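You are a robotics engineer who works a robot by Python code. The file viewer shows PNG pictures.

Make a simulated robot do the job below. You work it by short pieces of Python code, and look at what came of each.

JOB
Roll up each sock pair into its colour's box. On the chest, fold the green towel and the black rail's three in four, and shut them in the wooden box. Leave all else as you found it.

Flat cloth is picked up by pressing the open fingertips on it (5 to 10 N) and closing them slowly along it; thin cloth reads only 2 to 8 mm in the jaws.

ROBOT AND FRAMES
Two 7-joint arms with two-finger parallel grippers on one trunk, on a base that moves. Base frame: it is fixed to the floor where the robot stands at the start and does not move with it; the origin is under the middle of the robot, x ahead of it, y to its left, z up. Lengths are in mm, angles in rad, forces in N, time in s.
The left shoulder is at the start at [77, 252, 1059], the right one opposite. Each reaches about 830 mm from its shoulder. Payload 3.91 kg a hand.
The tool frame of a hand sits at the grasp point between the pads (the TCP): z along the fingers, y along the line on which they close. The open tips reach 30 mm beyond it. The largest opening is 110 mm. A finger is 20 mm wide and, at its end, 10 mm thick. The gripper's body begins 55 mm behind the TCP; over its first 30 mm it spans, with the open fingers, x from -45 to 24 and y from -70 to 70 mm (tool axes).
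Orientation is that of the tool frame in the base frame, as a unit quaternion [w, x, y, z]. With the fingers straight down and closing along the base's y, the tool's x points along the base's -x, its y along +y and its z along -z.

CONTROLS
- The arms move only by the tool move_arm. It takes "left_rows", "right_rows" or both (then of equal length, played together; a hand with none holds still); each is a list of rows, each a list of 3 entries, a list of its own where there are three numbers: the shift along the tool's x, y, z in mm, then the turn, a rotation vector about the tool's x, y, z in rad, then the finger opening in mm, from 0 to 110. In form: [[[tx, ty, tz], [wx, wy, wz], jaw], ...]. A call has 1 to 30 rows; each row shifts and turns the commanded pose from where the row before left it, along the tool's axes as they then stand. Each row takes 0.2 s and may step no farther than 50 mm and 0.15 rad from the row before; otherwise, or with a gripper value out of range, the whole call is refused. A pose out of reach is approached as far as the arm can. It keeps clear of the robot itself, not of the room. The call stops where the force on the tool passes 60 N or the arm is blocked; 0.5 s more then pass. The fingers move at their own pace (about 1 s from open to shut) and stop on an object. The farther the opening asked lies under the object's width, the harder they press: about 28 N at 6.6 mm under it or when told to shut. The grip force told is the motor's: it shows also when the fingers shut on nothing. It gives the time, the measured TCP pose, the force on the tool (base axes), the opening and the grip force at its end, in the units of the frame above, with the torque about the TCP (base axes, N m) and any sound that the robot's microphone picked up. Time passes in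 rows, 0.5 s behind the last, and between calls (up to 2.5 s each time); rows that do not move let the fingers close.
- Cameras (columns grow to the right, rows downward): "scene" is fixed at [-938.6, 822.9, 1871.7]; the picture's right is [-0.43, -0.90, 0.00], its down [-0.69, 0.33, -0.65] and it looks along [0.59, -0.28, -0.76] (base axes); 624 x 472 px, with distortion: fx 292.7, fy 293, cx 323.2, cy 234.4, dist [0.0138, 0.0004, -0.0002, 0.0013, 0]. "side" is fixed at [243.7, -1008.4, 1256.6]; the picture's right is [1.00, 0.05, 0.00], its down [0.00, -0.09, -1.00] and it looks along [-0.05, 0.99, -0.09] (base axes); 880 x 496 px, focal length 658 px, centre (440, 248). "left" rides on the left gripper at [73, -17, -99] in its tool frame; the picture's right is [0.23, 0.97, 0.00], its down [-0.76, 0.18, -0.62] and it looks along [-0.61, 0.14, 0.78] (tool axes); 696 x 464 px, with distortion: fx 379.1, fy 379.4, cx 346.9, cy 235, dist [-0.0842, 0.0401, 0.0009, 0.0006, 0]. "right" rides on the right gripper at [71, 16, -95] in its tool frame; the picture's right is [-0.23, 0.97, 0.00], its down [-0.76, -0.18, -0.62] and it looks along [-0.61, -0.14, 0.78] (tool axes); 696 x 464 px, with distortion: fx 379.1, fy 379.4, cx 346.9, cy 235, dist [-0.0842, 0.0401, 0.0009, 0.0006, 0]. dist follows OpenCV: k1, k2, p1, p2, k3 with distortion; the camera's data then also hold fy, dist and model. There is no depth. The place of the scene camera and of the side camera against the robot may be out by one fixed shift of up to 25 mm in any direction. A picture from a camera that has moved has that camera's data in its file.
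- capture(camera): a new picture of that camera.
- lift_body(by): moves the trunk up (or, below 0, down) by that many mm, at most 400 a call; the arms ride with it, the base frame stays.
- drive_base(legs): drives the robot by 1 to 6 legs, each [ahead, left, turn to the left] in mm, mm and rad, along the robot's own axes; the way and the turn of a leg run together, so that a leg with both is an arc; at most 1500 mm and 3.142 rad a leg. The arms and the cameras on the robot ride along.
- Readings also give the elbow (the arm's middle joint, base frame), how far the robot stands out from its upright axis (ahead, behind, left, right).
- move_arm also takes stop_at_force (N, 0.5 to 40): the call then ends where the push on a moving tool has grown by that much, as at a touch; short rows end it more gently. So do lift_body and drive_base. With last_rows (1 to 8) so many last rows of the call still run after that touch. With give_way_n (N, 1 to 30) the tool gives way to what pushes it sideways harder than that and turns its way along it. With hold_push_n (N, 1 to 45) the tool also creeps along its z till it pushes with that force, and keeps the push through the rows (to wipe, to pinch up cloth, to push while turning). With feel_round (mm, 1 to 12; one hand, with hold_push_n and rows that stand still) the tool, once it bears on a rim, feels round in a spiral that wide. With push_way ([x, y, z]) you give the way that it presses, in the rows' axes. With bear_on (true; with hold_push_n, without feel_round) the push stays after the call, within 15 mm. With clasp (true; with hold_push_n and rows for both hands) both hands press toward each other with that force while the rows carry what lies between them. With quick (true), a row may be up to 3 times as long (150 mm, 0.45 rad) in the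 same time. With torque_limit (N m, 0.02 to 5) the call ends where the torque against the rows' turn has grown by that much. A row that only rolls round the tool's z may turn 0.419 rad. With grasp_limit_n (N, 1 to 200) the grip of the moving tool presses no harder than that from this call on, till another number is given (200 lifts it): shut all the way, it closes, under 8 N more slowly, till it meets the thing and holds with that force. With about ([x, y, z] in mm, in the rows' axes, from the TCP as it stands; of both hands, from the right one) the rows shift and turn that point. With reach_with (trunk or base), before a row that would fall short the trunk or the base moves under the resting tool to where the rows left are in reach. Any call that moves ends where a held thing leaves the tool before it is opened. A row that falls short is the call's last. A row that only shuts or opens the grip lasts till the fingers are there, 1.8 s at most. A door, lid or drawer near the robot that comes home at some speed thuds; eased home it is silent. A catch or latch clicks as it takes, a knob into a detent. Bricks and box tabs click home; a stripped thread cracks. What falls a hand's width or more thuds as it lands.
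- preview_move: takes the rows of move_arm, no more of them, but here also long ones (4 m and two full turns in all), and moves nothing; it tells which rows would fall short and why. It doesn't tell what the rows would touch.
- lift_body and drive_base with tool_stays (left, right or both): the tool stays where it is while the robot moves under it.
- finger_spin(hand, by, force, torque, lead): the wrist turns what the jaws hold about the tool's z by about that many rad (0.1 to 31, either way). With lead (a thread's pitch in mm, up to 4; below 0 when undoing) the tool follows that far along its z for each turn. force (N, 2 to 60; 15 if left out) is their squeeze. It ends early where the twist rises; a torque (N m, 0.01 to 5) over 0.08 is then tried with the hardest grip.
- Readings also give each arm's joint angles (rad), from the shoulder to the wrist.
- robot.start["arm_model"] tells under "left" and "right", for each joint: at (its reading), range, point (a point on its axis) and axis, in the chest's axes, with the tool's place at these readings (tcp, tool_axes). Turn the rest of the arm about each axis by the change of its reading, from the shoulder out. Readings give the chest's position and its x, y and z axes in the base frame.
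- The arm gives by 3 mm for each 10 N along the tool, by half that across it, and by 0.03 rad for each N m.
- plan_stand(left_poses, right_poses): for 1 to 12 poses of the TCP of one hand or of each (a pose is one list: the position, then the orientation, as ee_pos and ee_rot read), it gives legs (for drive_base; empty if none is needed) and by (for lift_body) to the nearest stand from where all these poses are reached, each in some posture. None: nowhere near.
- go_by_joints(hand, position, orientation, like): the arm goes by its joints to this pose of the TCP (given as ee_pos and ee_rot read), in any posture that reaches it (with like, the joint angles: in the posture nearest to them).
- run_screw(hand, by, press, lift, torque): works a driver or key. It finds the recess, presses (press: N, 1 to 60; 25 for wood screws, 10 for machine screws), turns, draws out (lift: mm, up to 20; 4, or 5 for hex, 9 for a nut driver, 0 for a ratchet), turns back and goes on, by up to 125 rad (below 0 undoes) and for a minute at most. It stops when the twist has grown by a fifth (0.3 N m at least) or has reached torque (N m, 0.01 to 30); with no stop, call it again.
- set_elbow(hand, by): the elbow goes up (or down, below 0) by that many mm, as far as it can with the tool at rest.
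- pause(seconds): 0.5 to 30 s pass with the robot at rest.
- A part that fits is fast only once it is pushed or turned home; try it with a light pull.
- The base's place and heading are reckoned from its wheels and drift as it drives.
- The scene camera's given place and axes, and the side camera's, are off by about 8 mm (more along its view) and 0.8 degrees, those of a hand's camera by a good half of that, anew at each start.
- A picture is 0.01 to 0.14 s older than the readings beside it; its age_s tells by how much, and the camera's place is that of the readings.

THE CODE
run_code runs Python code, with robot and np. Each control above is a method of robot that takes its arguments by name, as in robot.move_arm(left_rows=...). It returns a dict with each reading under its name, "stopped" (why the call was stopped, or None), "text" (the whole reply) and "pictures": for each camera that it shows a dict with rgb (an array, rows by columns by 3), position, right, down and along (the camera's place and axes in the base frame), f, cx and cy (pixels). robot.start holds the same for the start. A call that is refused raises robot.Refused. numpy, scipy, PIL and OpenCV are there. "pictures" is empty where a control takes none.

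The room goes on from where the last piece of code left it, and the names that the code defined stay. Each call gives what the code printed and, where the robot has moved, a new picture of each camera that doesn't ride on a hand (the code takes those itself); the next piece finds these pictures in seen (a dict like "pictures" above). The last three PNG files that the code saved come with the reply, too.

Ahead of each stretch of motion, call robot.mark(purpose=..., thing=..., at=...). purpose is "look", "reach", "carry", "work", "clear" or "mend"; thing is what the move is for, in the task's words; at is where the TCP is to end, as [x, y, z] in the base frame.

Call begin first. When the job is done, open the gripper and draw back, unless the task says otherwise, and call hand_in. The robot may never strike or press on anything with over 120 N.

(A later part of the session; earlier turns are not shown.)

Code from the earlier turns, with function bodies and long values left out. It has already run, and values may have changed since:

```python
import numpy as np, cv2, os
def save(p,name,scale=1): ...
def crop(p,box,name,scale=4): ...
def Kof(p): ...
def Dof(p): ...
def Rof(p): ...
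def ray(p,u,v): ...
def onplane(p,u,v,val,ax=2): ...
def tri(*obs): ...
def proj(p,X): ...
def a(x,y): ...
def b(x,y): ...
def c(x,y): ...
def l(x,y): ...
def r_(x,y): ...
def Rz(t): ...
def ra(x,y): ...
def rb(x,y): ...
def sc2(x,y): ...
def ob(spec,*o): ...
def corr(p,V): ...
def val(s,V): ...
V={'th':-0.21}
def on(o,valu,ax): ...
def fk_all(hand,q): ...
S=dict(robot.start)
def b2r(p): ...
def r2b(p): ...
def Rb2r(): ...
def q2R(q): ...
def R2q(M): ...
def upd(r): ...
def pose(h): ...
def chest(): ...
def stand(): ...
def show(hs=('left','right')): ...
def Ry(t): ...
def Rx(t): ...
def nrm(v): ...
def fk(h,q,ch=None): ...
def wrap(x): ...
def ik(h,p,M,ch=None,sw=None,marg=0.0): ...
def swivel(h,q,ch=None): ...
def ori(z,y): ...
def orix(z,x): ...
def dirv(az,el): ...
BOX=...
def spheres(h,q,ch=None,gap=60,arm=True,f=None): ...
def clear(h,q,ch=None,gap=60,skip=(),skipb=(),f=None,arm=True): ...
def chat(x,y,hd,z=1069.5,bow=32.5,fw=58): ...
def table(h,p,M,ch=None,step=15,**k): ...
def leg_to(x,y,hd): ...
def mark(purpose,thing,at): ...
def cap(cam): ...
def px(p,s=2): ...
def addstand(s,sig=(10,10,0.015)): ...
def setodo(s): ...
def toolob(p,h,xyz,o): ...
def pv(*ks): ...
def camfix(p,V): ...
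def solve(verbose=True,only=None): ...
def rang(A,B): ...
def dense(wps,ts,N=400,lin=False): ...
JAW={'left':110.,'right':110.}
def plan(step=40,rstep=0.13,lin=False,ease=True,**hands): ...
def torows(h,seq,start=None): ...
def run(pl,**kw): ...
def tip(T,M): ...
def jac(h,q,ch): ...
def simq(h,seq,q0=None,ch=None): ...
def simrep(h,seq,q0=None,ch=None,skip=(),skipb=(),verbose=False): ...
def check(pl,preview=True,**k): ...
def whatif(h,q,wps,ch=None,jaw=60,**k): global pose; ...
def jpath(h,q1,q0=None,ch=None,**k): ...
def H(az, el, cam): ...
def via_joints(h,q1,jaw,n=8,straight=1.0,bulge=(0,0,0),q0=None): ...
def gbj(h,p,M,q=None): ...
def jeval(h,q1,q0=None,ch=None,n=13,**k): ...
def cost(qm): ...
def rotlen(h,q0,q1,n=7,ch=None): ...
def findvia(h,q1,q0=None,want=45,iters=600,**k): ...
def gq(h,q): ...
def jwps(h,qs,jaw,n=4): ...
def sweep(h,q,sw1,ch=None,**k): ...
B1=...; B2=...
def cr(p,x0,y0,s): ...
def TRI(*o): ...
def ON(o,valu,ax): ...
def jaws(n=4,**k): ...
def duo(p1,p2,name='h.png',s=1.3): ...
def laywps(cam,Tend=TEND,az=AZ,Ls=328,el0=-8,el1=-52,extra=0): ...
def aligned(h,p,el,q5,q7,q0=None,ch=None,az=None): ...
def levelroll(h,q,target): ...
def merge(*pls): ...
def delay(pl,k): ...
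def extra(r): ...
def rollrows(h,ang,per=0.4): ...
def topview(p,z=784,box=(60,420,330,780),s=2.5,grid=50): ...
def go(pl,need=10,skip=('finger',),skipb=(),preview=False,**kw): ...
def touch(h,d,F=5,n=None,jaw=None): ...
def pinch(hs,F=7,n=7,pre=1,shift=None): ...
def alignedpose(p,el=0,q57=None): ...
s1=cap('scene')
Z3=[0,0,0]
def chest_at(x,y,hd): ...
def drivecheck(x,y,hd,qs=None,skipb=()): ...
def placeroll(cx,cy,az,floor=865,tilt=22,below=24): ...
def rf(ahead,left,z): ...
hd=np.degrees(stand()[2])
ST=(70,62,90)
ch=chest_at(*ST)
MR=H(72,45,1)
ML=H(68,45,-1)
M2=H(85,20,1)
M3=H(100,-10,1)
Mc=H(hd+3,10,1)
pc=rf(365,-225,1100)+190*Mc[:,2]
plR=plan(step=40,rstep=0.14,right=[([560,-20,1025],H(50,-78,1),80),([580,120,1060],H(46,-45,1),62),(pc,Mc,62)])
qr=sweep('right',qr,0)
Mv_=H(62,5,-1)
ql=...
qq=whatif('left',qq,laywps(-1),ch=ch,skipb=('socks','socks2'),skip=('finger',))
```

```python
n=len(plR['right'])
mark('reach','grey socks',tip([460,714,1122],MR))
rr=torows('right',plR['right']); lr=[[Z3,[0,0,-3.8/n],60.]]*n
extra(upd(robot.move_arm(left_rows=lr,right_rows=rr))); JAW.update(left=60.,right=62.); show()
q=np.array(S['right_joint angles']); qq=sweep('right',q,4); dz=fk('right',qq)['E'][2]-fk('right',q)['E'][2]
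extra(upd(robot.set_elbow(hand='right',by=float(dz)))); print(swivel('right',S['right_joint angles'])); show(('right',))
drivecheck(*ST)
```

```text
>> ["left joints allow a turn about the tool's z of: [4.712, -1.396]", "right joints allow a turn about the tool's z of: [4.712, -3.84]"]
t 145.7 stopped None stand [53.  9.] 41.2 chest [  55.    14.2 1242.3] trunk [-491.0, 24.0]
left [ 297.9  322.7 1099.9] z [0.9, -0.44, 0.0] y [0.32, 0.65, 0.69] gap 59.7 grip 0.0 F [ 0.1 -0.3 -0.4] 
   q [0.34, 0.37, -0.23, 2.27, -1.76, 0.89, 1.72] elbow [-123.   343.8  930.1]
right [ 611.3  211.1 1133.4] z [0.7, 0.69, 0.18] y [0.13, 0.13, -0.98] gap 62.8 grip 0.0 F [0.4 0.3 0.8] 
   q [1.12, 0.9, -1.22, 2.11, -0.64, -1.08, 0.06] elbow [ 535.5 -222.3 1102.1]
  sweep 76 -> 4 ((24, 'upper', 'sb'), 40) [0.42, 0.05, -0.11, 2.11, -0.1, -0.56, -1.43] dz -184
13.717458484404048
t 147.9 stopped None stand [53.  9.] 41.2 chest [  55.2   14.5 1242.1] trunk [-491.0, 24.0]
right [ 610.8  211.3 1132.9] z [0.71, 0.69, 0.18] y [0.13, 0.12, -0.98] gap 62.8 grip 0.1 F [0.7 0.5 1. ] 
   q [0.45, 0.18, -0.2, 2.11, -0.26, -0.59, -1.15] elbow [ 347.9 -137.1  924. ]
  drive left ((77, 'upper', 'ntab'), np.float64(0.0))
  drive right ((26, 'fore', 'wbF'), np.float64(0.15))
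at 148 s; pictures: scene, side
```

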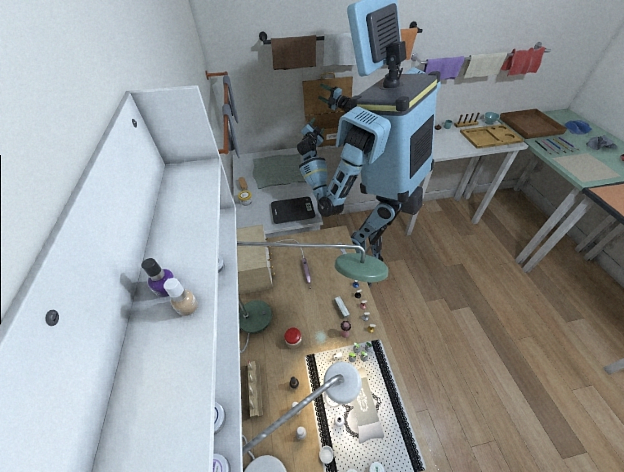

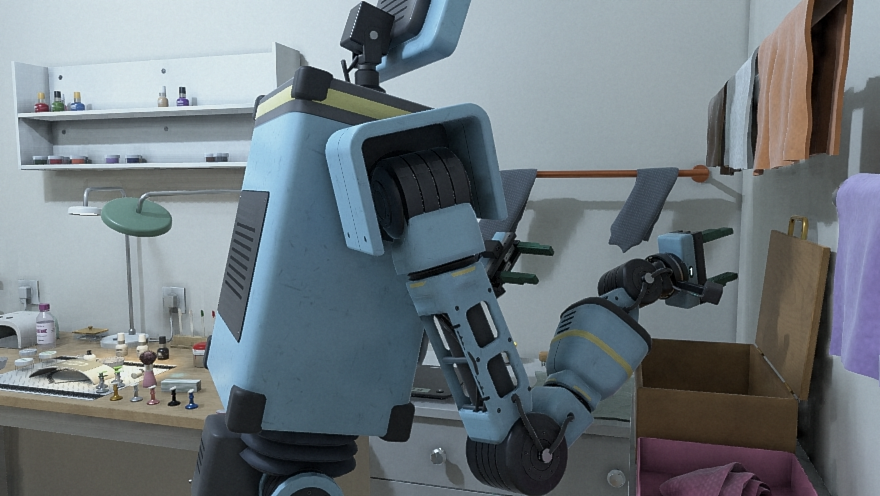

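```python
def spheres(h,q,ch=None,gap=60,arm=True,f=None):
    f=f or fk(h,q,ch); p,M=f['p'],f['M']; out=[]
    if arm:
        for t,r_ in((0,70),(.2,62),(.4,58),(.6,58),(.8,60),(1,66)): out.append(('upper',f['S']+(f['E']-f['S'])*t,r_))
        for t,r_ in((.2,52),(.35,60),(.5,68),(.65,66),(.8,52)): out.append(('fore',f['E']+(f['W']-f['E'])*t,r_))
    out.append(('wrist',p-M[:,2]*190,55)); out.append(('wrist2',p-M[:,2]*135,45))
    for y in(-55,-25,0,25,55):
        for x in(-30,10): out.append(('body',p+M@[x,y,-70],16))
    out.append(('cam',p+M@[76,-17 if h=='left' else 16,-108],25))
    for sg in(-1,1):
        for z in(-40,-10,22): out.append(('finger',p+M@[0,sg*(gap/2+6),z],9))
    return out
def legs_to(*tg):
    global stand
    out=[]; _st=stand; cur=_st()
    for t in tg:
        stand=lambda cur=cur:cur
        try: out.append(leg_to(*t))
        finally: stand=_st
        cur=(t[0],t[1],np.radians(t[2]))
    return out
def drivecheck2(*tg,qs=None,skipb=()):
    cur=np.array(stand()); qs=qs or {}; cl={'left':[],'right':[]}
    for k,lg in enumerate(legs_to(*tg)):
        for i in range(16):
            cur=cur+np.r_[(Rz(cur[2]+lg[2]/32)@[lg[0]/16,lg[1]/16,0])[:2],lg[2]/16]; ch=chest_at(cur[0],cur[1],np.degrees(cur[2]))
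            for h in cl: cl[h].append((clear(h,qs.get(h,S[h+'_joint angles']),ch,gap=JAW[h],skipb=skipb),k,i))
    print({h:min(v) for h,v in cl.items()}); return min(min(v)[0][0] for v in cl.values())
drivecheck2((70,62,90)); drivecheck2((25,20,62),(70,62,90)); drivecheck2((20,25,70),(70,62,90)); drivecheck2((45,62,90))
```

```text
{'left': ((73, 'upper', 'ntab'), 0, 0), 'right': ((10, 'fore', 'wbF'), 0, 2)}
{'left': ((73, 'upper', 'ntab'), 0, 0), 'right': ((20, 'fore', 'wbF'), 0, 1)}
{'left': ((73, 'upper', 'ntab'), 0, 0), 'right': ((19, 'fore', 'wbF'), 0, 1)}
{'left': ((73, 'upper', 'ntab'), 0, 0), 'right': ((14, 'fore', 'wbF'), 0, 2)}
at 148 s; pictures: none, as the robot has not moved
```

```python
tg=((15,18,60),(70,62,90))
if drivecheck2(*tg)>15:
    extra(upd(robot.drive_base(legs=legs_to(*tg)))); STAND=3; addstand(3); show()
    F1=cap('left'); F2=cap('right'); duo(F1,F2)
    pl=plan(step=36,left=[(tip([100,615,1068],ML),ML,62)],right=[(tip([435,615,1070],MR),MR,62)]); check(pl,preview=False)
```

```text
{'left': ((73, 'upper', 'ntab'), 0, 0), 'right': ((22, 'fore', 'wbR'), 0, 1)}
t 151.1 stopped None stand [71. 61.] 91.0 chest [  69.6   68.4 1242.1] trunk [-490.0, 24.0]
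left [  -9.1  452.7 1099.4] z [0.92, 0.4, 0.0] y [-0.29, 0.66, 0.69] gap 59.7 grip 0.1 F [ 0.3 -0.1 -0.4] 
   q [0.34, 0.37, -0.23, 2.27, -1.76, 0.89, 1.72] elbow [-297.2  145.3  929.9]
right [ 278.3  619.8 1132.5] z [-0.06, 0.98, 0.17] y [-0.01, 0.17, -0.98] gap 62.8 grip 0.0 F [0.3 0.8 1. ] 
   q [0.45, 0.18, -0.2, 2.11, -0.27, -0.59, -1.15] elbow [374.9 193.8 924.1]
left rows 13 short [] maxjump 0.23 jmargin 0.25 minclear ((57, 'wrist', 'scale'), 12) q_end [0.7, 0.03, -0.9, 1.26, -2.38, -0.9, 1.02] sw 27
right rows 13 short [] maxjump 0.12 jmargin 0.17 minclear ((48, 'upper', 'wbF'), 0) q_end [0.44, -0.23, 0.49, 1.55, -0.45, 0.73, -1.35] sw -23
at 151 s; pictures: scene, side, h.png
```

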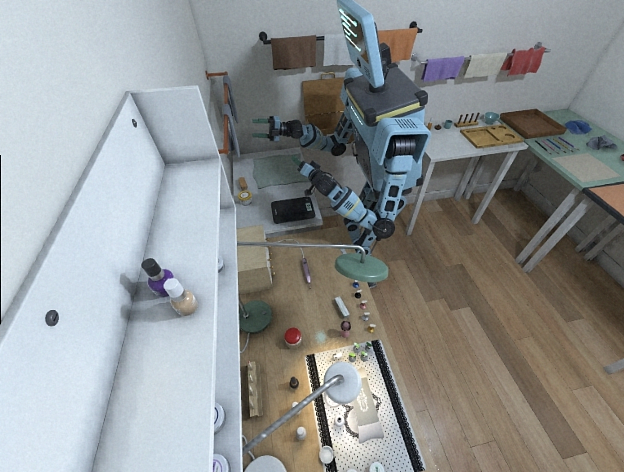

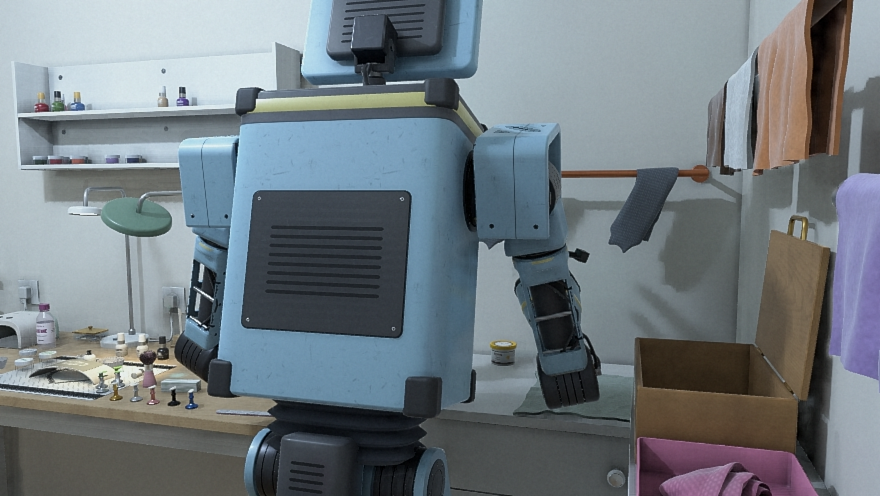

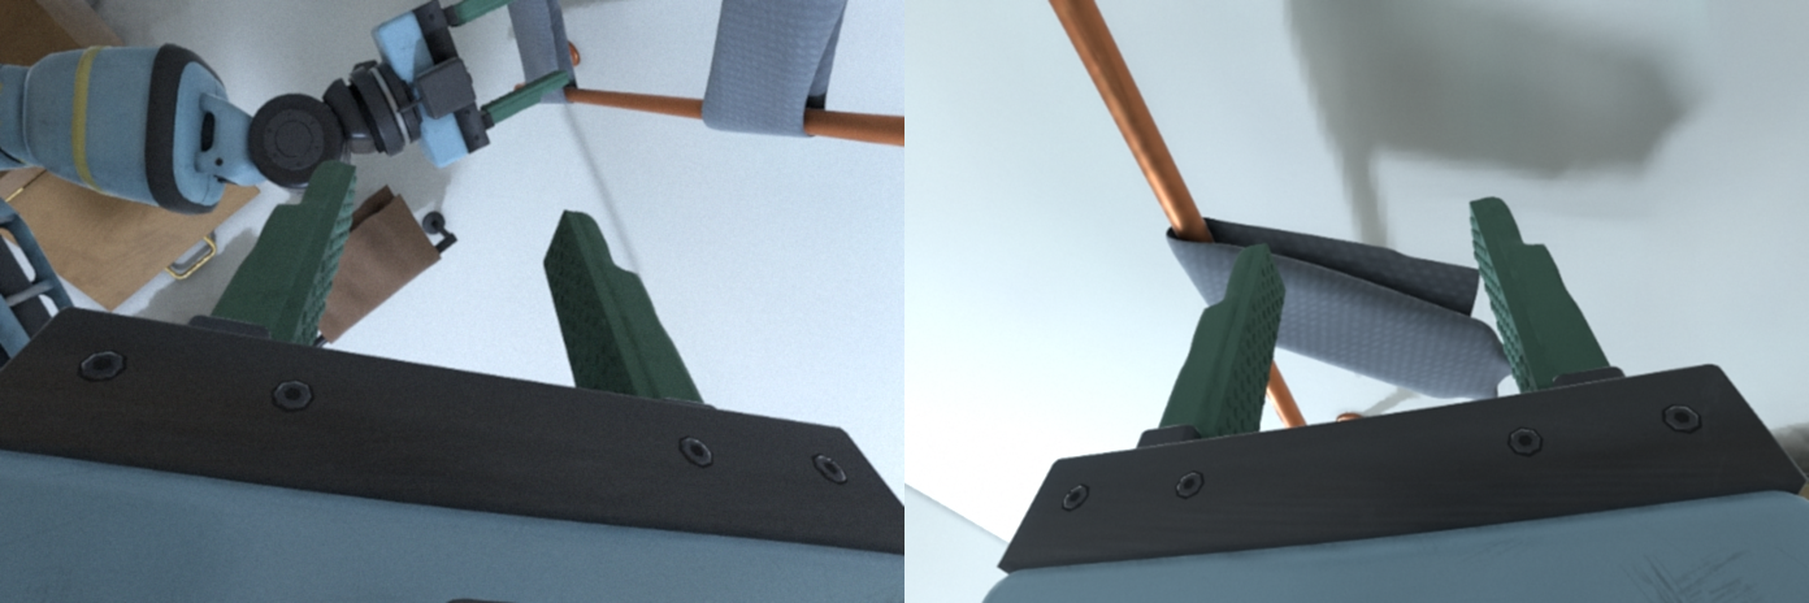

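```python
go(pl,need=30); show()
q=np.array(S['left_joint angles']); qq=sweep('left',q,92); dz=fk('left',qq)['E'][2]-fk('left',q)['E'][2]
if q[5]<0: extra(upd(robot.set_elbow(hand='left',by=float(dz)))); print(swivel('left',S['left_joint angles'])); show(('left',))
G1=cap('left'); G2=cap('right'); save(G1,'l.png',2); save(G2,'r.png',2)
```

```text
left 13 rows, clear ((57, 'wrist', 'scale'), 12) short [] sw 27
right 13 rows, clear ((48, 'upper', 'wbF'), 0) short [] sw -23
   >> ["left joints allow a turn about the tool's z of: [4.189, -2.094]", "right joints allow a turn about the tool's z of: [5.411, -0.698]"]
t 154.8 stopped None stand [71. 61.] 91.0 chest [  69.4   68.1 1242.5] trunk [-490.0, 24.0]
left [  91.4  595.3 1047.1] z [0.27, 0.65, 0.71] y [-0.26, -0.66, 0.71] gap 62.4 grip 0.1 F [ 0.2 -0.1 -0.2] 
   q [0.71, 0.04, -0.92, 1.25, -2.35, -0.91, 1.0] elbow [-175.8  254.4  951.1]
right [ 427.8  595.1 1049. ] z [0.22, 0.67, 0.71] y [0.22, 0.68, -0.7] gap 62.8 grip 0.1 F [-0.1  0.4  1.7] 
   q [0.38, -0.1, 0.33, 1.54, -0.13, 0.7, -1.58] elbow [296.8 172.3 915. ]
  sweep 29 -> 92 ((57, 'wrist', 'scale'), 29) [1.3, 0.13, -1.91, 1.25, -1.38, -1.53, 0.81] dz 120
92.67350463121387
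t 156.9 stopped None stand [71. 61.] 91.0 chest [  69.5   68.5 1241.8] trunk [-490.0, 24.0]
left [  91.   595.1 1046.8] z [0.27, 0.65, 0.71] y [-0.26, -0.66, 0.71] gap 62.4 grip 0.0 F [ 0.3 -0.1  0.1] 
   q [1.31, 0.13, -1.92, 1.26, -1.37, -1.54, 0.81] elbow [-205.   373.8 1071.9]
at 157 s; pictures: scene, side, l.png, r.png
```

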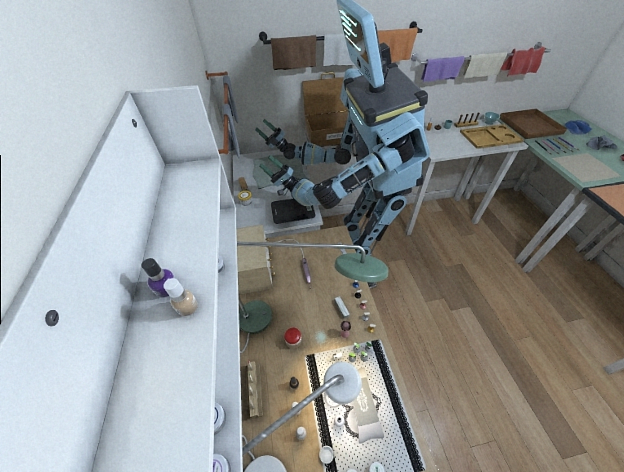

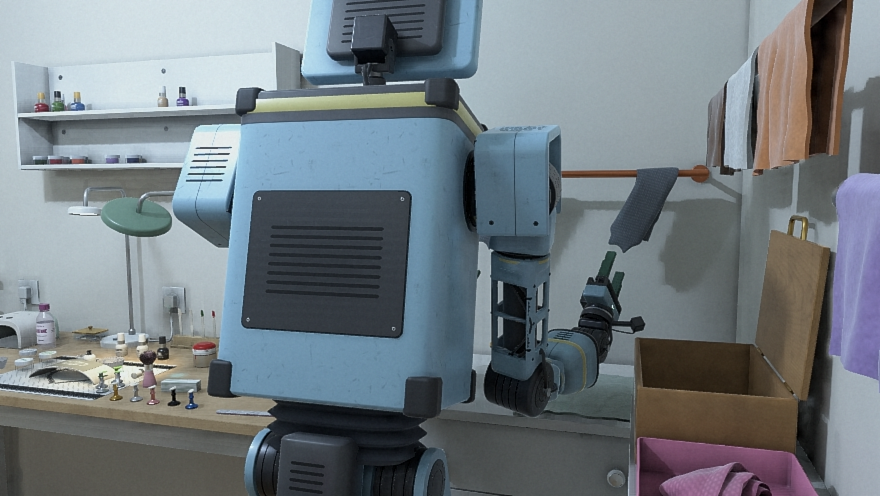

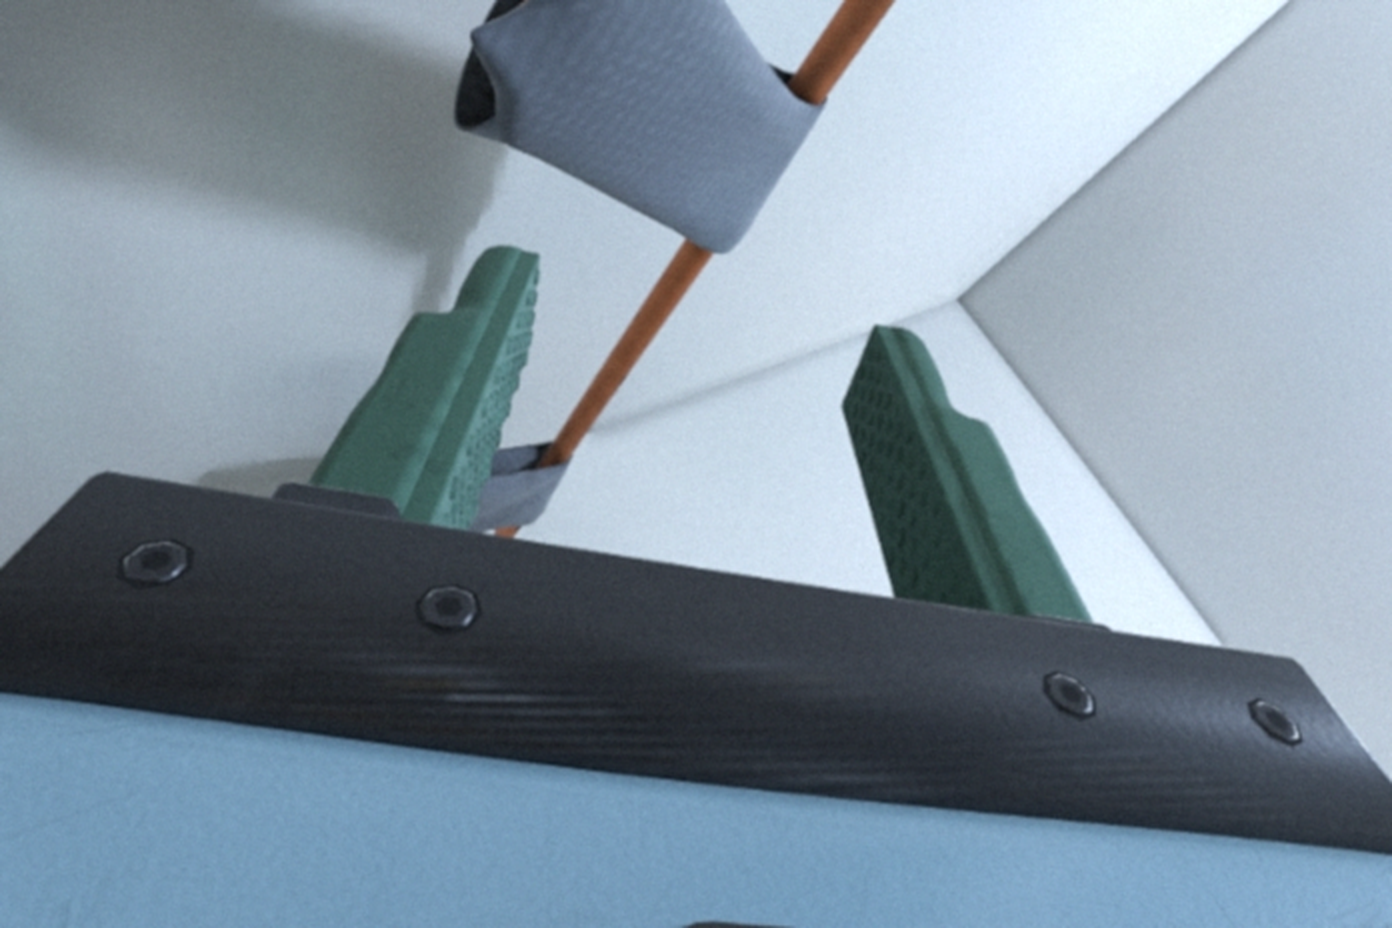

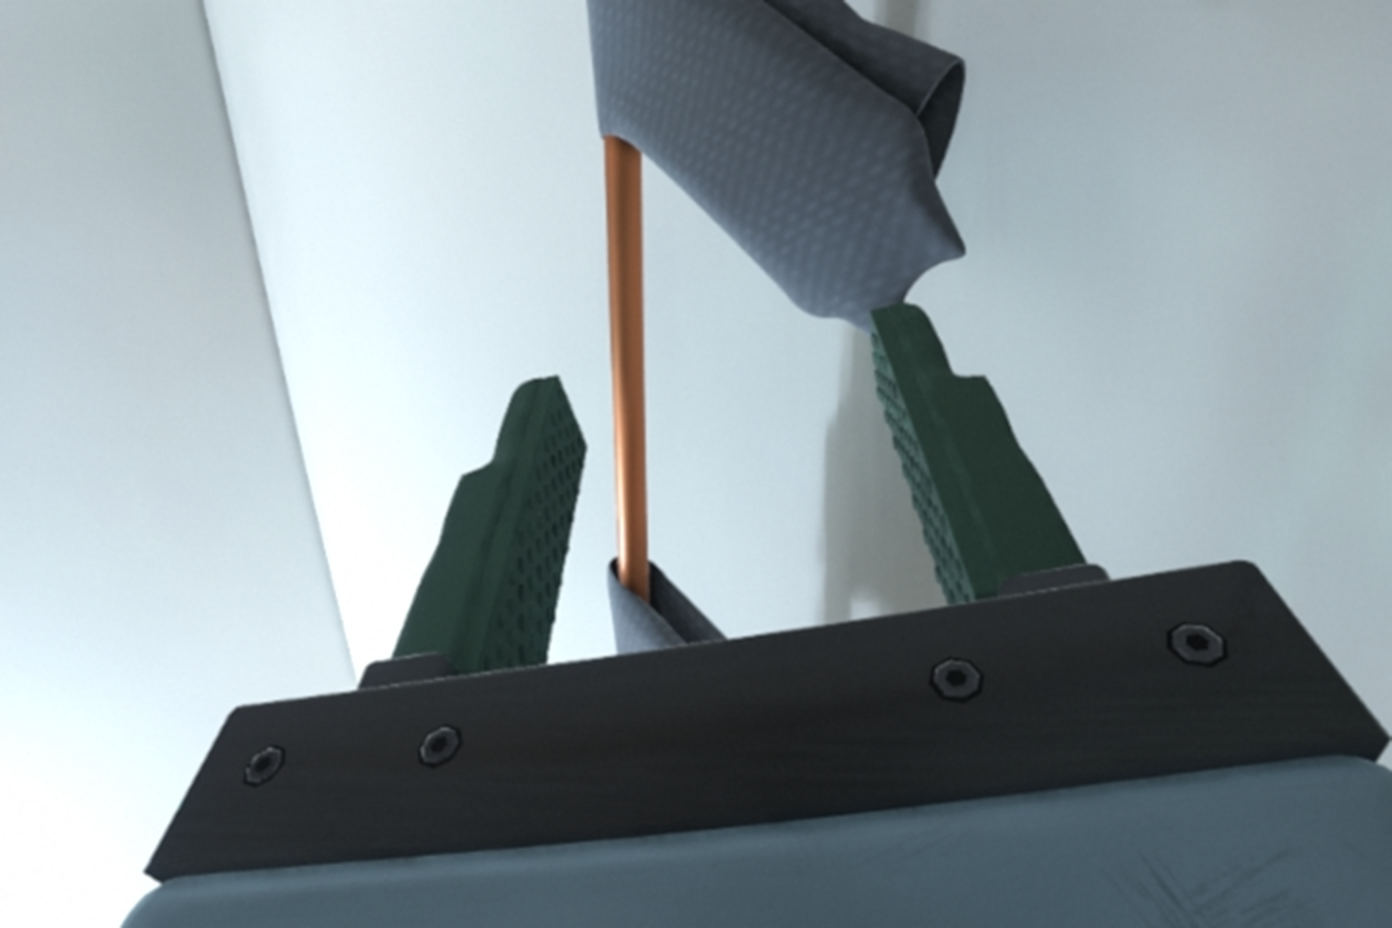

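```python
g=px(G1); f=px(G2); 
ob(('g1x','g1y','g1z'),g(473,35)); ob(('g2x','g2y','g2z'),f(965,253))
k=0
for o in (g(868,0),g(810,88),g(695,250),g(560,450),f(622,145),f(634,555),px(B1)(897,0),px(B1)(695,385),px(B2)(572,105),px(B2)(690,485)):
    k+=1; V['rl%d'%k]=ON(o,1271,2)[0]; ob(('rl%d'%k,'ory','orz'),o)
V['ceil']=2500; ob(('wallx','wally','ceil'),g(960,300))
solve(); setodo(3); pv('st','g1','g2','or','left','right','ceil'); show()
print(ON(g(473,35),1084,2),ON(f(965,253),1083,2))
```

```text
('chx1', 'chy1', 'chz') left 25 [-1.1  4. ]
('bx0', 'by1', 'shz') left 25 [-1.9  3.9]
('t4x', 't4y', 'chz+4') left 25 [0.9 4.1]
tip left [-0.4  4.3]
tip left [ 0.1 -3.8]
cost 49.34766154690121
{'left_r0': -0.0034, 'left_t0': -2.3, 'left_r1': -0.005, 'left_t1': 4.9, 'left_r2': -0.0069, 'left_t2': 4.8, 'right_r0': 0.0098, 'right_t0': -2.1, 'right_r1': 0.0173, 'right_t1': -5.5, 'right_r2': 0.002, 'right_t2': -12.8, 'orx1': 632.6, 'ory': 728.7, 'orz': 1272.7, 'orx0': -115.3, 'g2x': 458.2, 'g2y': 718.6, 'g2z': 1083.5, 'g1x': 130.5, 'g1y': 716.7, 'g1z': 1087.7, 'st1_x': 4.5, 'st1_y': -7.7, 'st1_a': -0.0209, 'st2_x': 2.2, 'st2_y': 0.7, 'st2_a': -0.0075, 'st3_x': 1.5, 'st3_y': -4.5, 'st3_a': -0.0224, 'ceil': 2498.9}
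t 156.9 stopped None stand [72. 53.] 90.0 chest [  70.6   60.1 1241.8] trunk [-490.0, 24.0]
left [ 101.4  586.2 1046.8] z [0.28, 0.65, 0.71] y [-0.27, -0.65, 0.71] gap 62.4 grip 0.0 F [ 0.3 -0.1  0.1] 
   q [1.31, 0.13, -1.92, 1.26, -1.37, -1.54, 0.81] elbow [-198.5  370.1 1071.9]
right [ 438.2  580.  1048.6] z [0.23, 0.67, 0.71] y [0.23, 0.67, -0.71] gap 62.8 grip 0.0 F [0.3 0.6 1.3] 
   q [0.38, -0.1, 0.33, 1.55, -0.13, 0.69, -1.58] elbow [298.5 159.7 913.8]
[ 127.2  711.9 1084. ] [ 458.2  718.2 1083. ]
at 157 s; pictures: none, as the robot has not moved
```

```python
ML=H(70,45,-1); MR=H(76,45,1); SK=('socks','socks2')
pl=plan(step=24,left=[(tip([125,700,1090],ML),ML,62),(tip([133,713,1125],ML),ML,62)],right=[(tip([455,702,1087],MR),MR,62),(tip([461,714,1122],MR),MR,62)])
mark('reach','grey socks',pl['right'][-1][0])
go(pl,need=25,skipb=SK); show()
duo(cap('left'),cap('right'))
```

```text
left 7 rows, clear ((57, 'wrist', 'scale'), 0) short [] sw 94
right 7 rows, clear ((64, 'fore', 'wbL'), 0) short [] sw -7
   >> ["left joints allow a turn about the tool's z of: [4.189, -1.92]", "right joints allow a turn about the tool's z of: [5.236, -1.92]"]
t 158.7 stopped None stand [72. 53.] 90.0 chest [  70.8   60.1 1241.8] trunk [-490.0, 24.0]
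left [ 126.6  693.5 1103.3] z [0.24, 0.67, 0.71] y [-0.25, -0.66, 0.71] gap 62.4 grip 0.2 F [ 0.5 -0.2  0.1] 
   q [1.39, -0.08, -1.8, 0.78, -1.31, -1.32, 1.02] elbow [-125.9  379.6 1100. ]
right [ 456.2  694.  1101. ] z [0.17, 0.69, 0.71] y [0.17, 0.68, -0.71] gap 62.8 grip 0.0 F [0.  0.3 1.2] 
   q [0.73, 0.03, 0.29, 1.2, -0.15, 0.66, -1.52] elbow [340.6 266.  960. ]
at 159 s; pictures: scene, side, h.png
```

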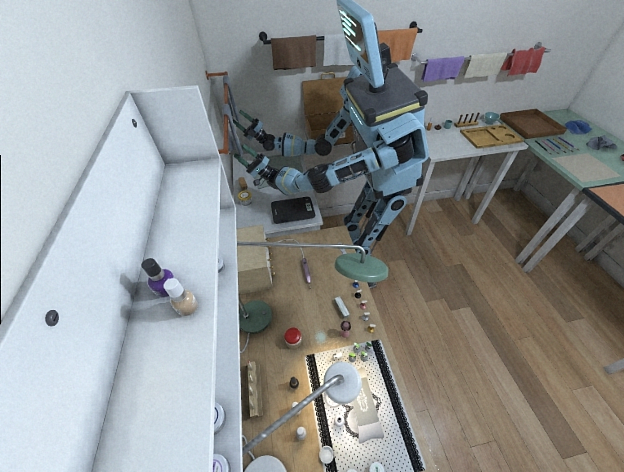

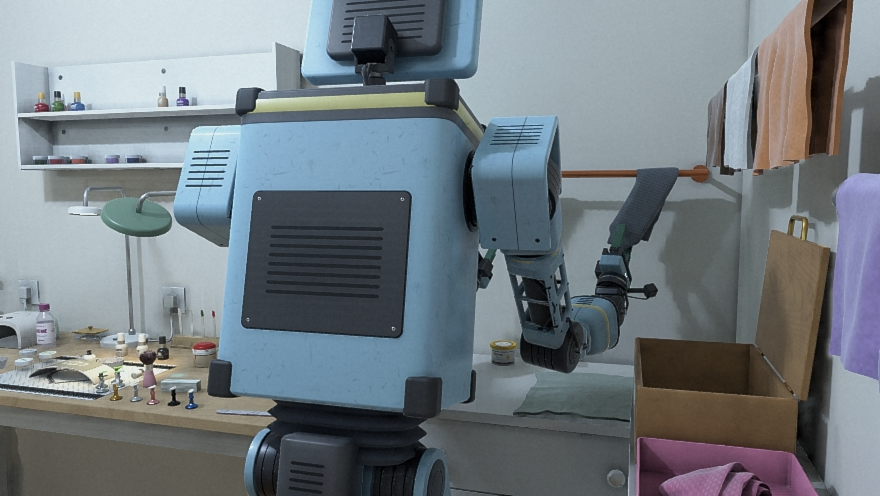

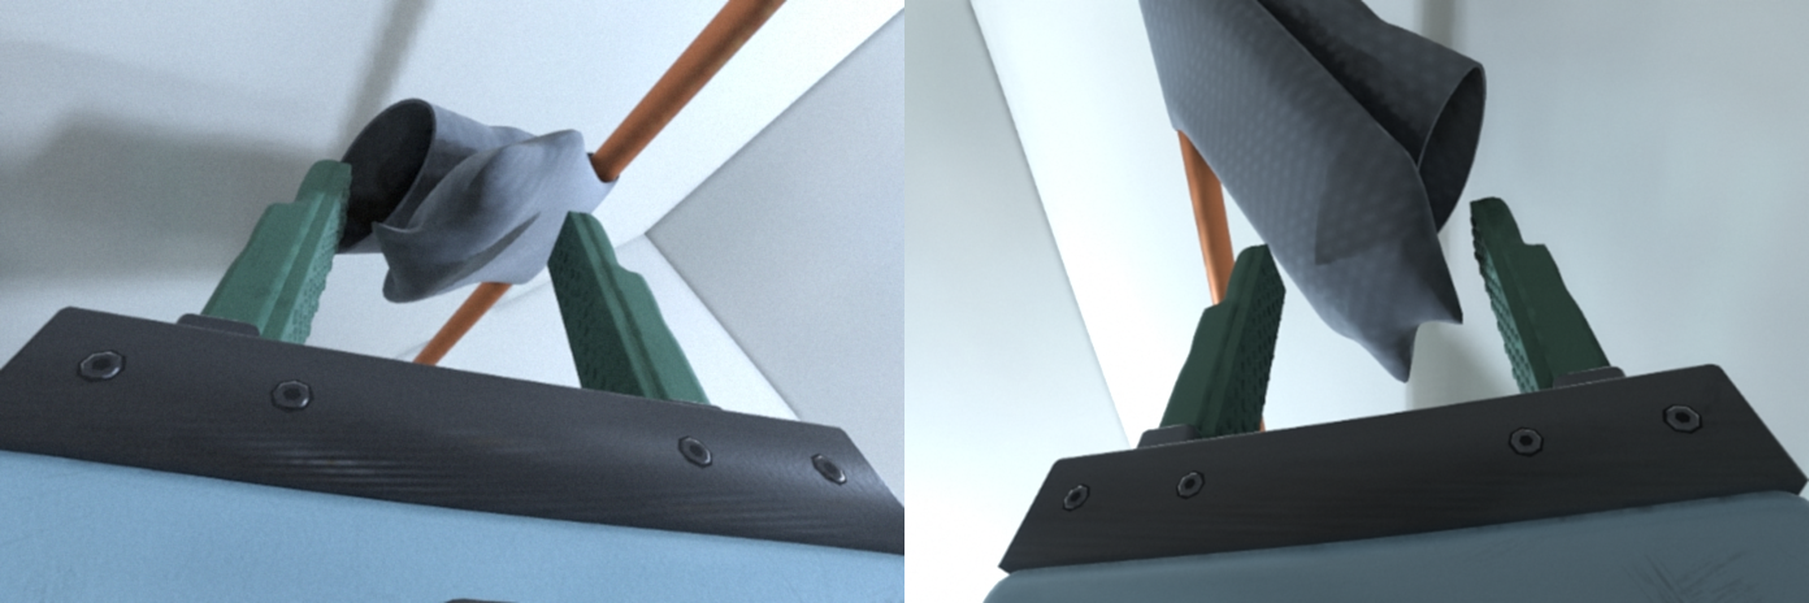

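```python
jaws(n=1,left=0,right=0); print(S['left_finger_gap'],S['right_finger_gap'],S['left_grip_force'],S['right_grip_force'])
duo(cap('left'),cap('right'))
if 2.5<S['left_finger_gap']<5.5 and 2.5<S['right_finger_gap']<5.5:
    M2L=H(68,20,-1);M2R=H(82,22,1)
    pl=plan(step=38,left=[(tip([115,620,1215],ML),H(70,40,-1)),(tip([80,505,1520],M2L),M2L)],right=[(tip([445,620,1215],MR),H(78,42,1)),(tip([400,520,1530],M2R),M2R)])
    t=robot.preview_move(**{h+'_rows':torows(h,s) for h,s in pl.items()})['text']; print(t)
    if 'every row' in t:
        mark('carry','grey socks',pl['left'][-1][0])
        go(pl,need=25,skipb=SK); show()
s1=cap('scene'); crop(s1,(190,0,400,220),'a.png',4)
```

```text
3.1 3.1 12.9 28.1
every row is in reach
left 14 rows, clear ((129, 'wrist', 'scale'), 0) short [] sw 87
right 14 rows, clear ((7, 'upper', 'wbF'), 9) short [] sw 8
Traceback (most recent call last):
  File "code78", line 10, in <module>
    go(pl,need=25,skipb=SK); show()
    ~~^^^^^^^^^^^^^^^^^^^^^
  File "code47", line 8, in go
    if cl[0][0]<need or bad: raise RuntimeError('plan not safe')
                             ^^^^^^^^^^^^^^^^^^^^^^^^^^^^^^^^^^^
RuntimeError: plan not safe
at 164 s; pictures: scene, side, h.png
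```

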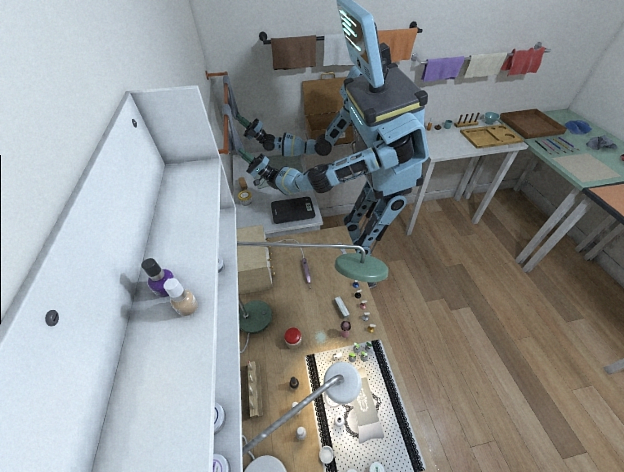

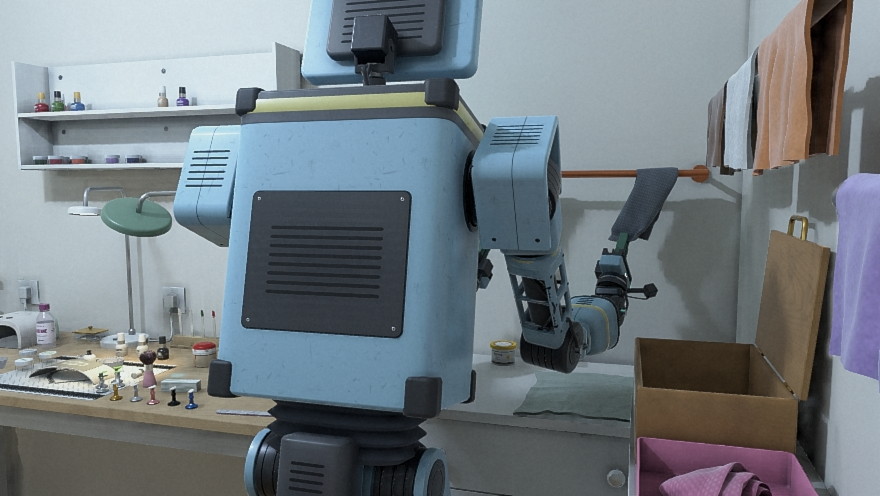

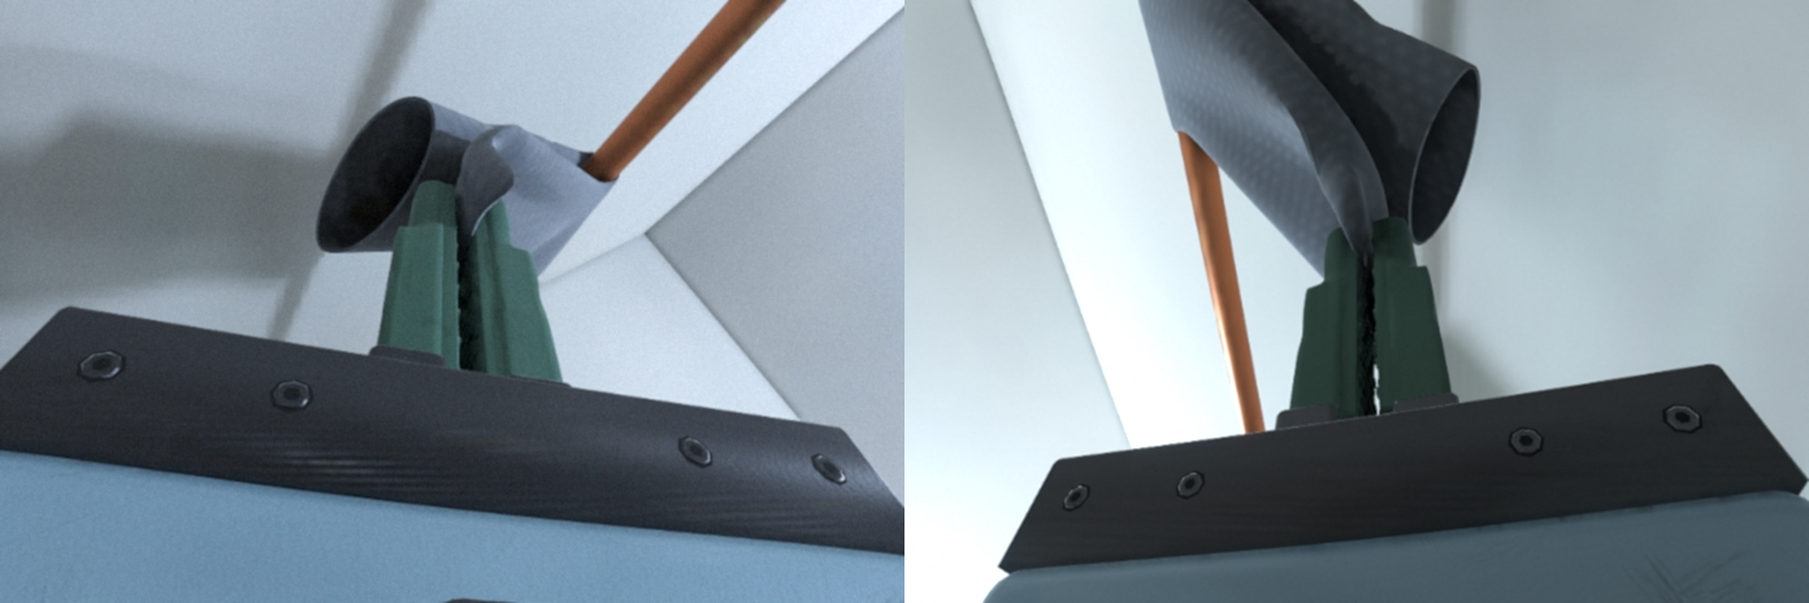

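```python
best=None
for x1,a1,x2,a2 in((445,72,400,80),(430,76,380,84),(430,72,380,80),(440,70,390,76),(420,76,370,82)):
    M2R=H(a2,22,1)
    p_=plan(step=38,left=[(tip([115,620,1215],ML),H(70,40,-1)),(tip([80,505,1520],M2L),M2L)],right=[(tip([x1,620,1215],MR),H(a1,42,1)),(tip([x2,520,1530],M2R),M2R)])
    print(x1,a1,x2,a2,end=' '); simrep('right',p_['right'],skipb=SK,skip=('finger',))
```

```text
445 72 400 80 right rows 14 short [] maxjump 0.21 jmargin 0.09 minclear ((43, 'upper', 'wbF'), 9) q_end [1.44, 0.19, 0.05, 2.28, 0.01, -1.54, -1.54] sw 2
430 76 380 84 right rows 14 short [] maxjump 0.21 jmargin 0.08 minclear ((39, 'upper', 'wbF'), 9) q_end [1.44, 0.2, 0.02, 2.29, 0.07, -1.55, -1.49] sw 4
430 72 380 80 right rows 14 short [] maxjump 0.21 jmargin 0.08 minclear ((66, 'fore', 'wbL'), 1) q_end [1.44, 0.06, 0.05, 2.29, -0.09, -1.55, -1.63] sw -2
440 70 390 76 right rows 14 short [] maxjump 0.21 jmargin 0.09 minclear ((65, 'fore', 'wbL'), 1) q_end [1.44, 0.02, 0.05, 2.28, -0.18, -1.53, -1.68] sw -3
420 76 370 82 right rows 14 short [] maxjump 0.21 jmargin 0.07 minclear ((64, 'fore', 'wbF'), 1) q_end [1.44, 0.09, 0.02, 2.3, -0.05, -1.56, -1.58] sw 1
at 164 s; pictures: none, as the robot has not moved
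```

```python
M2R=H(80,22,1)
pl=plan(step=38,left=[(tip([115,620,1215],ML),H(70,40,-1)),(tip([80,495,1525],M2L),M2L)],right=[(tip([430,620,1215],MR),H(72,42,1)),(tip([380,515,1530],M2R),M2R)])
mark('carry','grey socks',pl['left'][-1][0])
go(pl,need=25,skipb=SK); show()
s1=cap('scene'); crop(s1,(190,0,400,220),'a.png',4); duo(cap('left'),cap('right'))
```

```text
left 14 rows, clear ((129, 'wrist', 'scale'), 0) short [] sw 87
right 14 rows, clear ((66, 'fore', 'wbL'), 1) short [] sw -2
   >> ["left joints allow a turn about the tool's z of: [3.491, -2.618]", "right joints allow a turn about the tool's z of: [0.873, -2.618]"]
t 167.1 stopped None stand [72. 53.] 90.0 chest [  70.5   60.2 1241.7] trunk [-490.0, 24.0]
left [  69.8  469.7 1515.4] z [0.36, 0.87, 0.34] y [-0.13, -0.31, 0.94] gap 3.1 grip 12.3 F [ 0.3 -0.3 -0.3] 
   q [2.14, 0.39, -1.14, 2.14, 0.27, -1.43, -0.23] elbow [-283.7  375.  1356. ]
right [ 373.3  486.9 1518.4] z [0.16, 0.91, 0.38] y [0.07, 0.37, -0.93] gap 3.1 grip 28.5 F [0.4 0.7 0.8] 
   q [1.45, 0.06, 0.04, 2.31, -0.08, -1.57, -1.63] elbow [ 345.   402.1 1151. ]
at 168 s; pictures: scene, side, a.png, h.png
```

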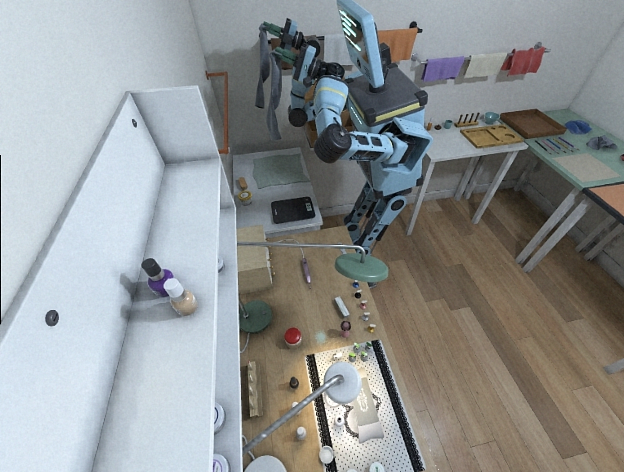

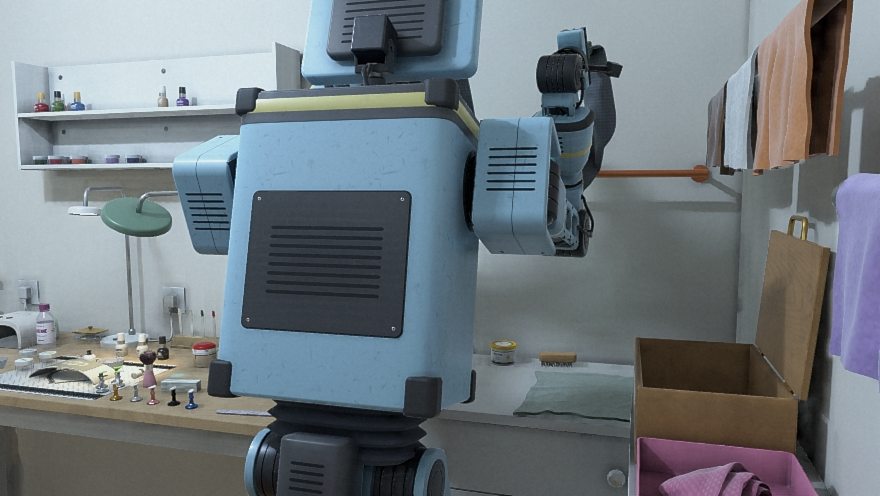

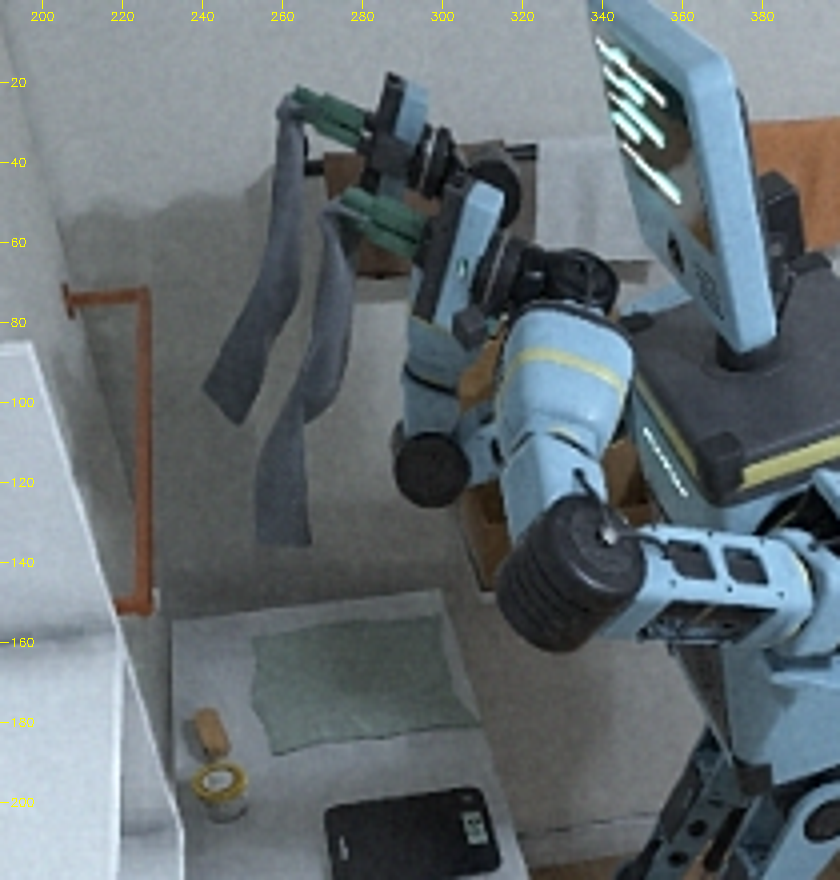

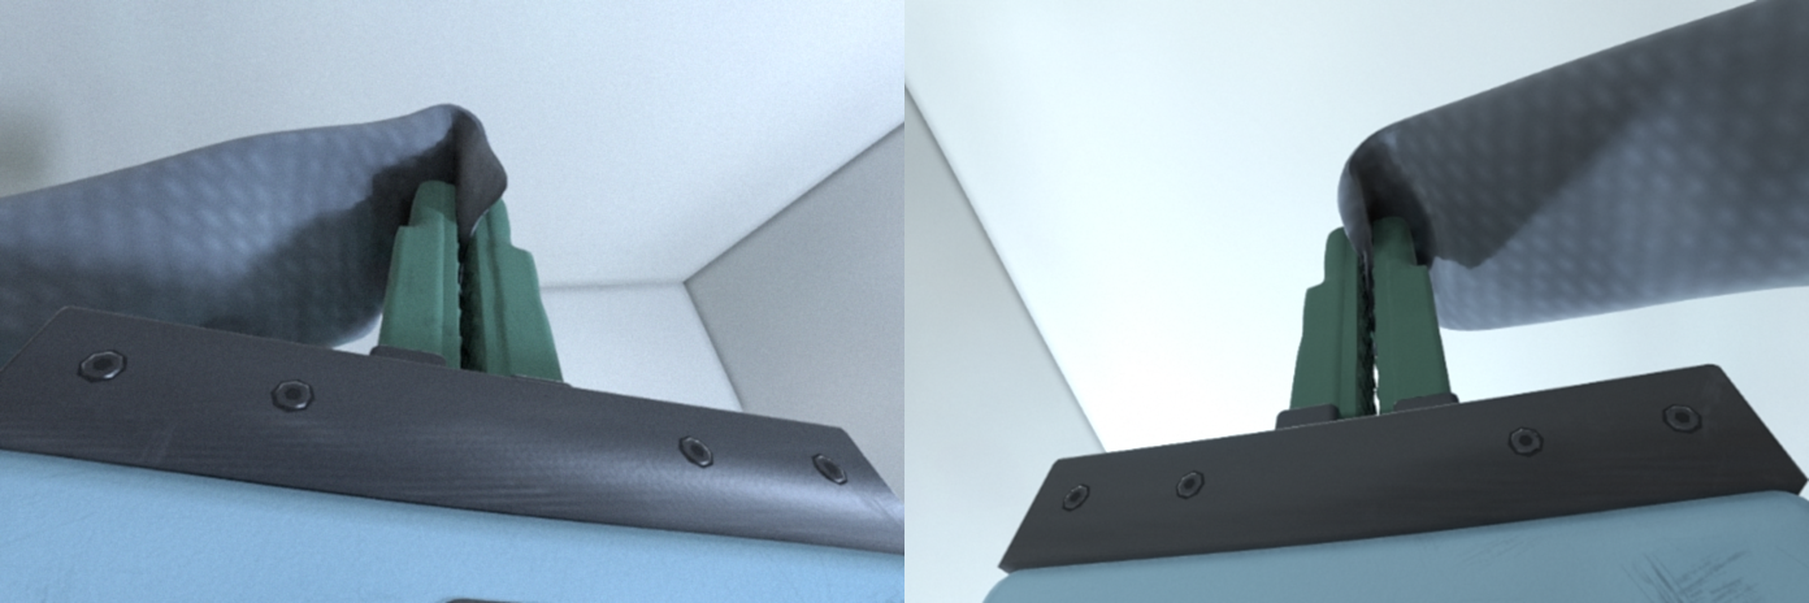

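```python
del BOX['socks'],BOX['socks2']; SK=()
def W(T,az,el,cam): M=H(az,el,cam); return (tip(T,M),M)
w=[W([200,640,1330],74,5,-1),W([252,690,1175],78,-8,-1),W([232,672,1105],76,-14,-1),W([212,585,995],73,-26,-1),W([188,490,888],70,-39,-1),W([162,402,796],68,-52,-1)]
pl=plan(step=33,left=w); print(len(pl['left']))
t=robot.preview_move(left_rows=torows('left',pl['left'][::-1][::(1 if len(pl['left'])<=30 else 2)][::-1]))['text']; print(t)
mark('carry','grey sock',w[-1][0])
if 'every row' in t: go(pl,need=20); show(('left',))
C1=cap('left'); save(C1,'l.png',1.5); save(topview(cap('scene'),790,s=2),'a.png')
```

```text
29
every row is in reach
left 29 rows, clear ((70, 'body', 'chest'), 27) short [] sw 73
   >> ["left joints allow a turn about the tool's z of: [2.094, -2.793]"]
t 177.5 stopped None stand [72. 53.] 90.0 chest [  70.7   59.8 1242.3] trunk [-490.0, 24.0]
left [155.4 386.5 819.2] z [0.23, 0.57, -0.79] y [0.29, 0.73, 0.62] gap 3.1 grip 11.8 F [-0.1 -0.  -0.3] 
   q [1.17, 0.09, -1.88, 1.8, 0.19, -1.4, 0.04] elbow [-181.5  344.  1034.1]
at 178 s; pictures: scene, side, l.png, a.png
```

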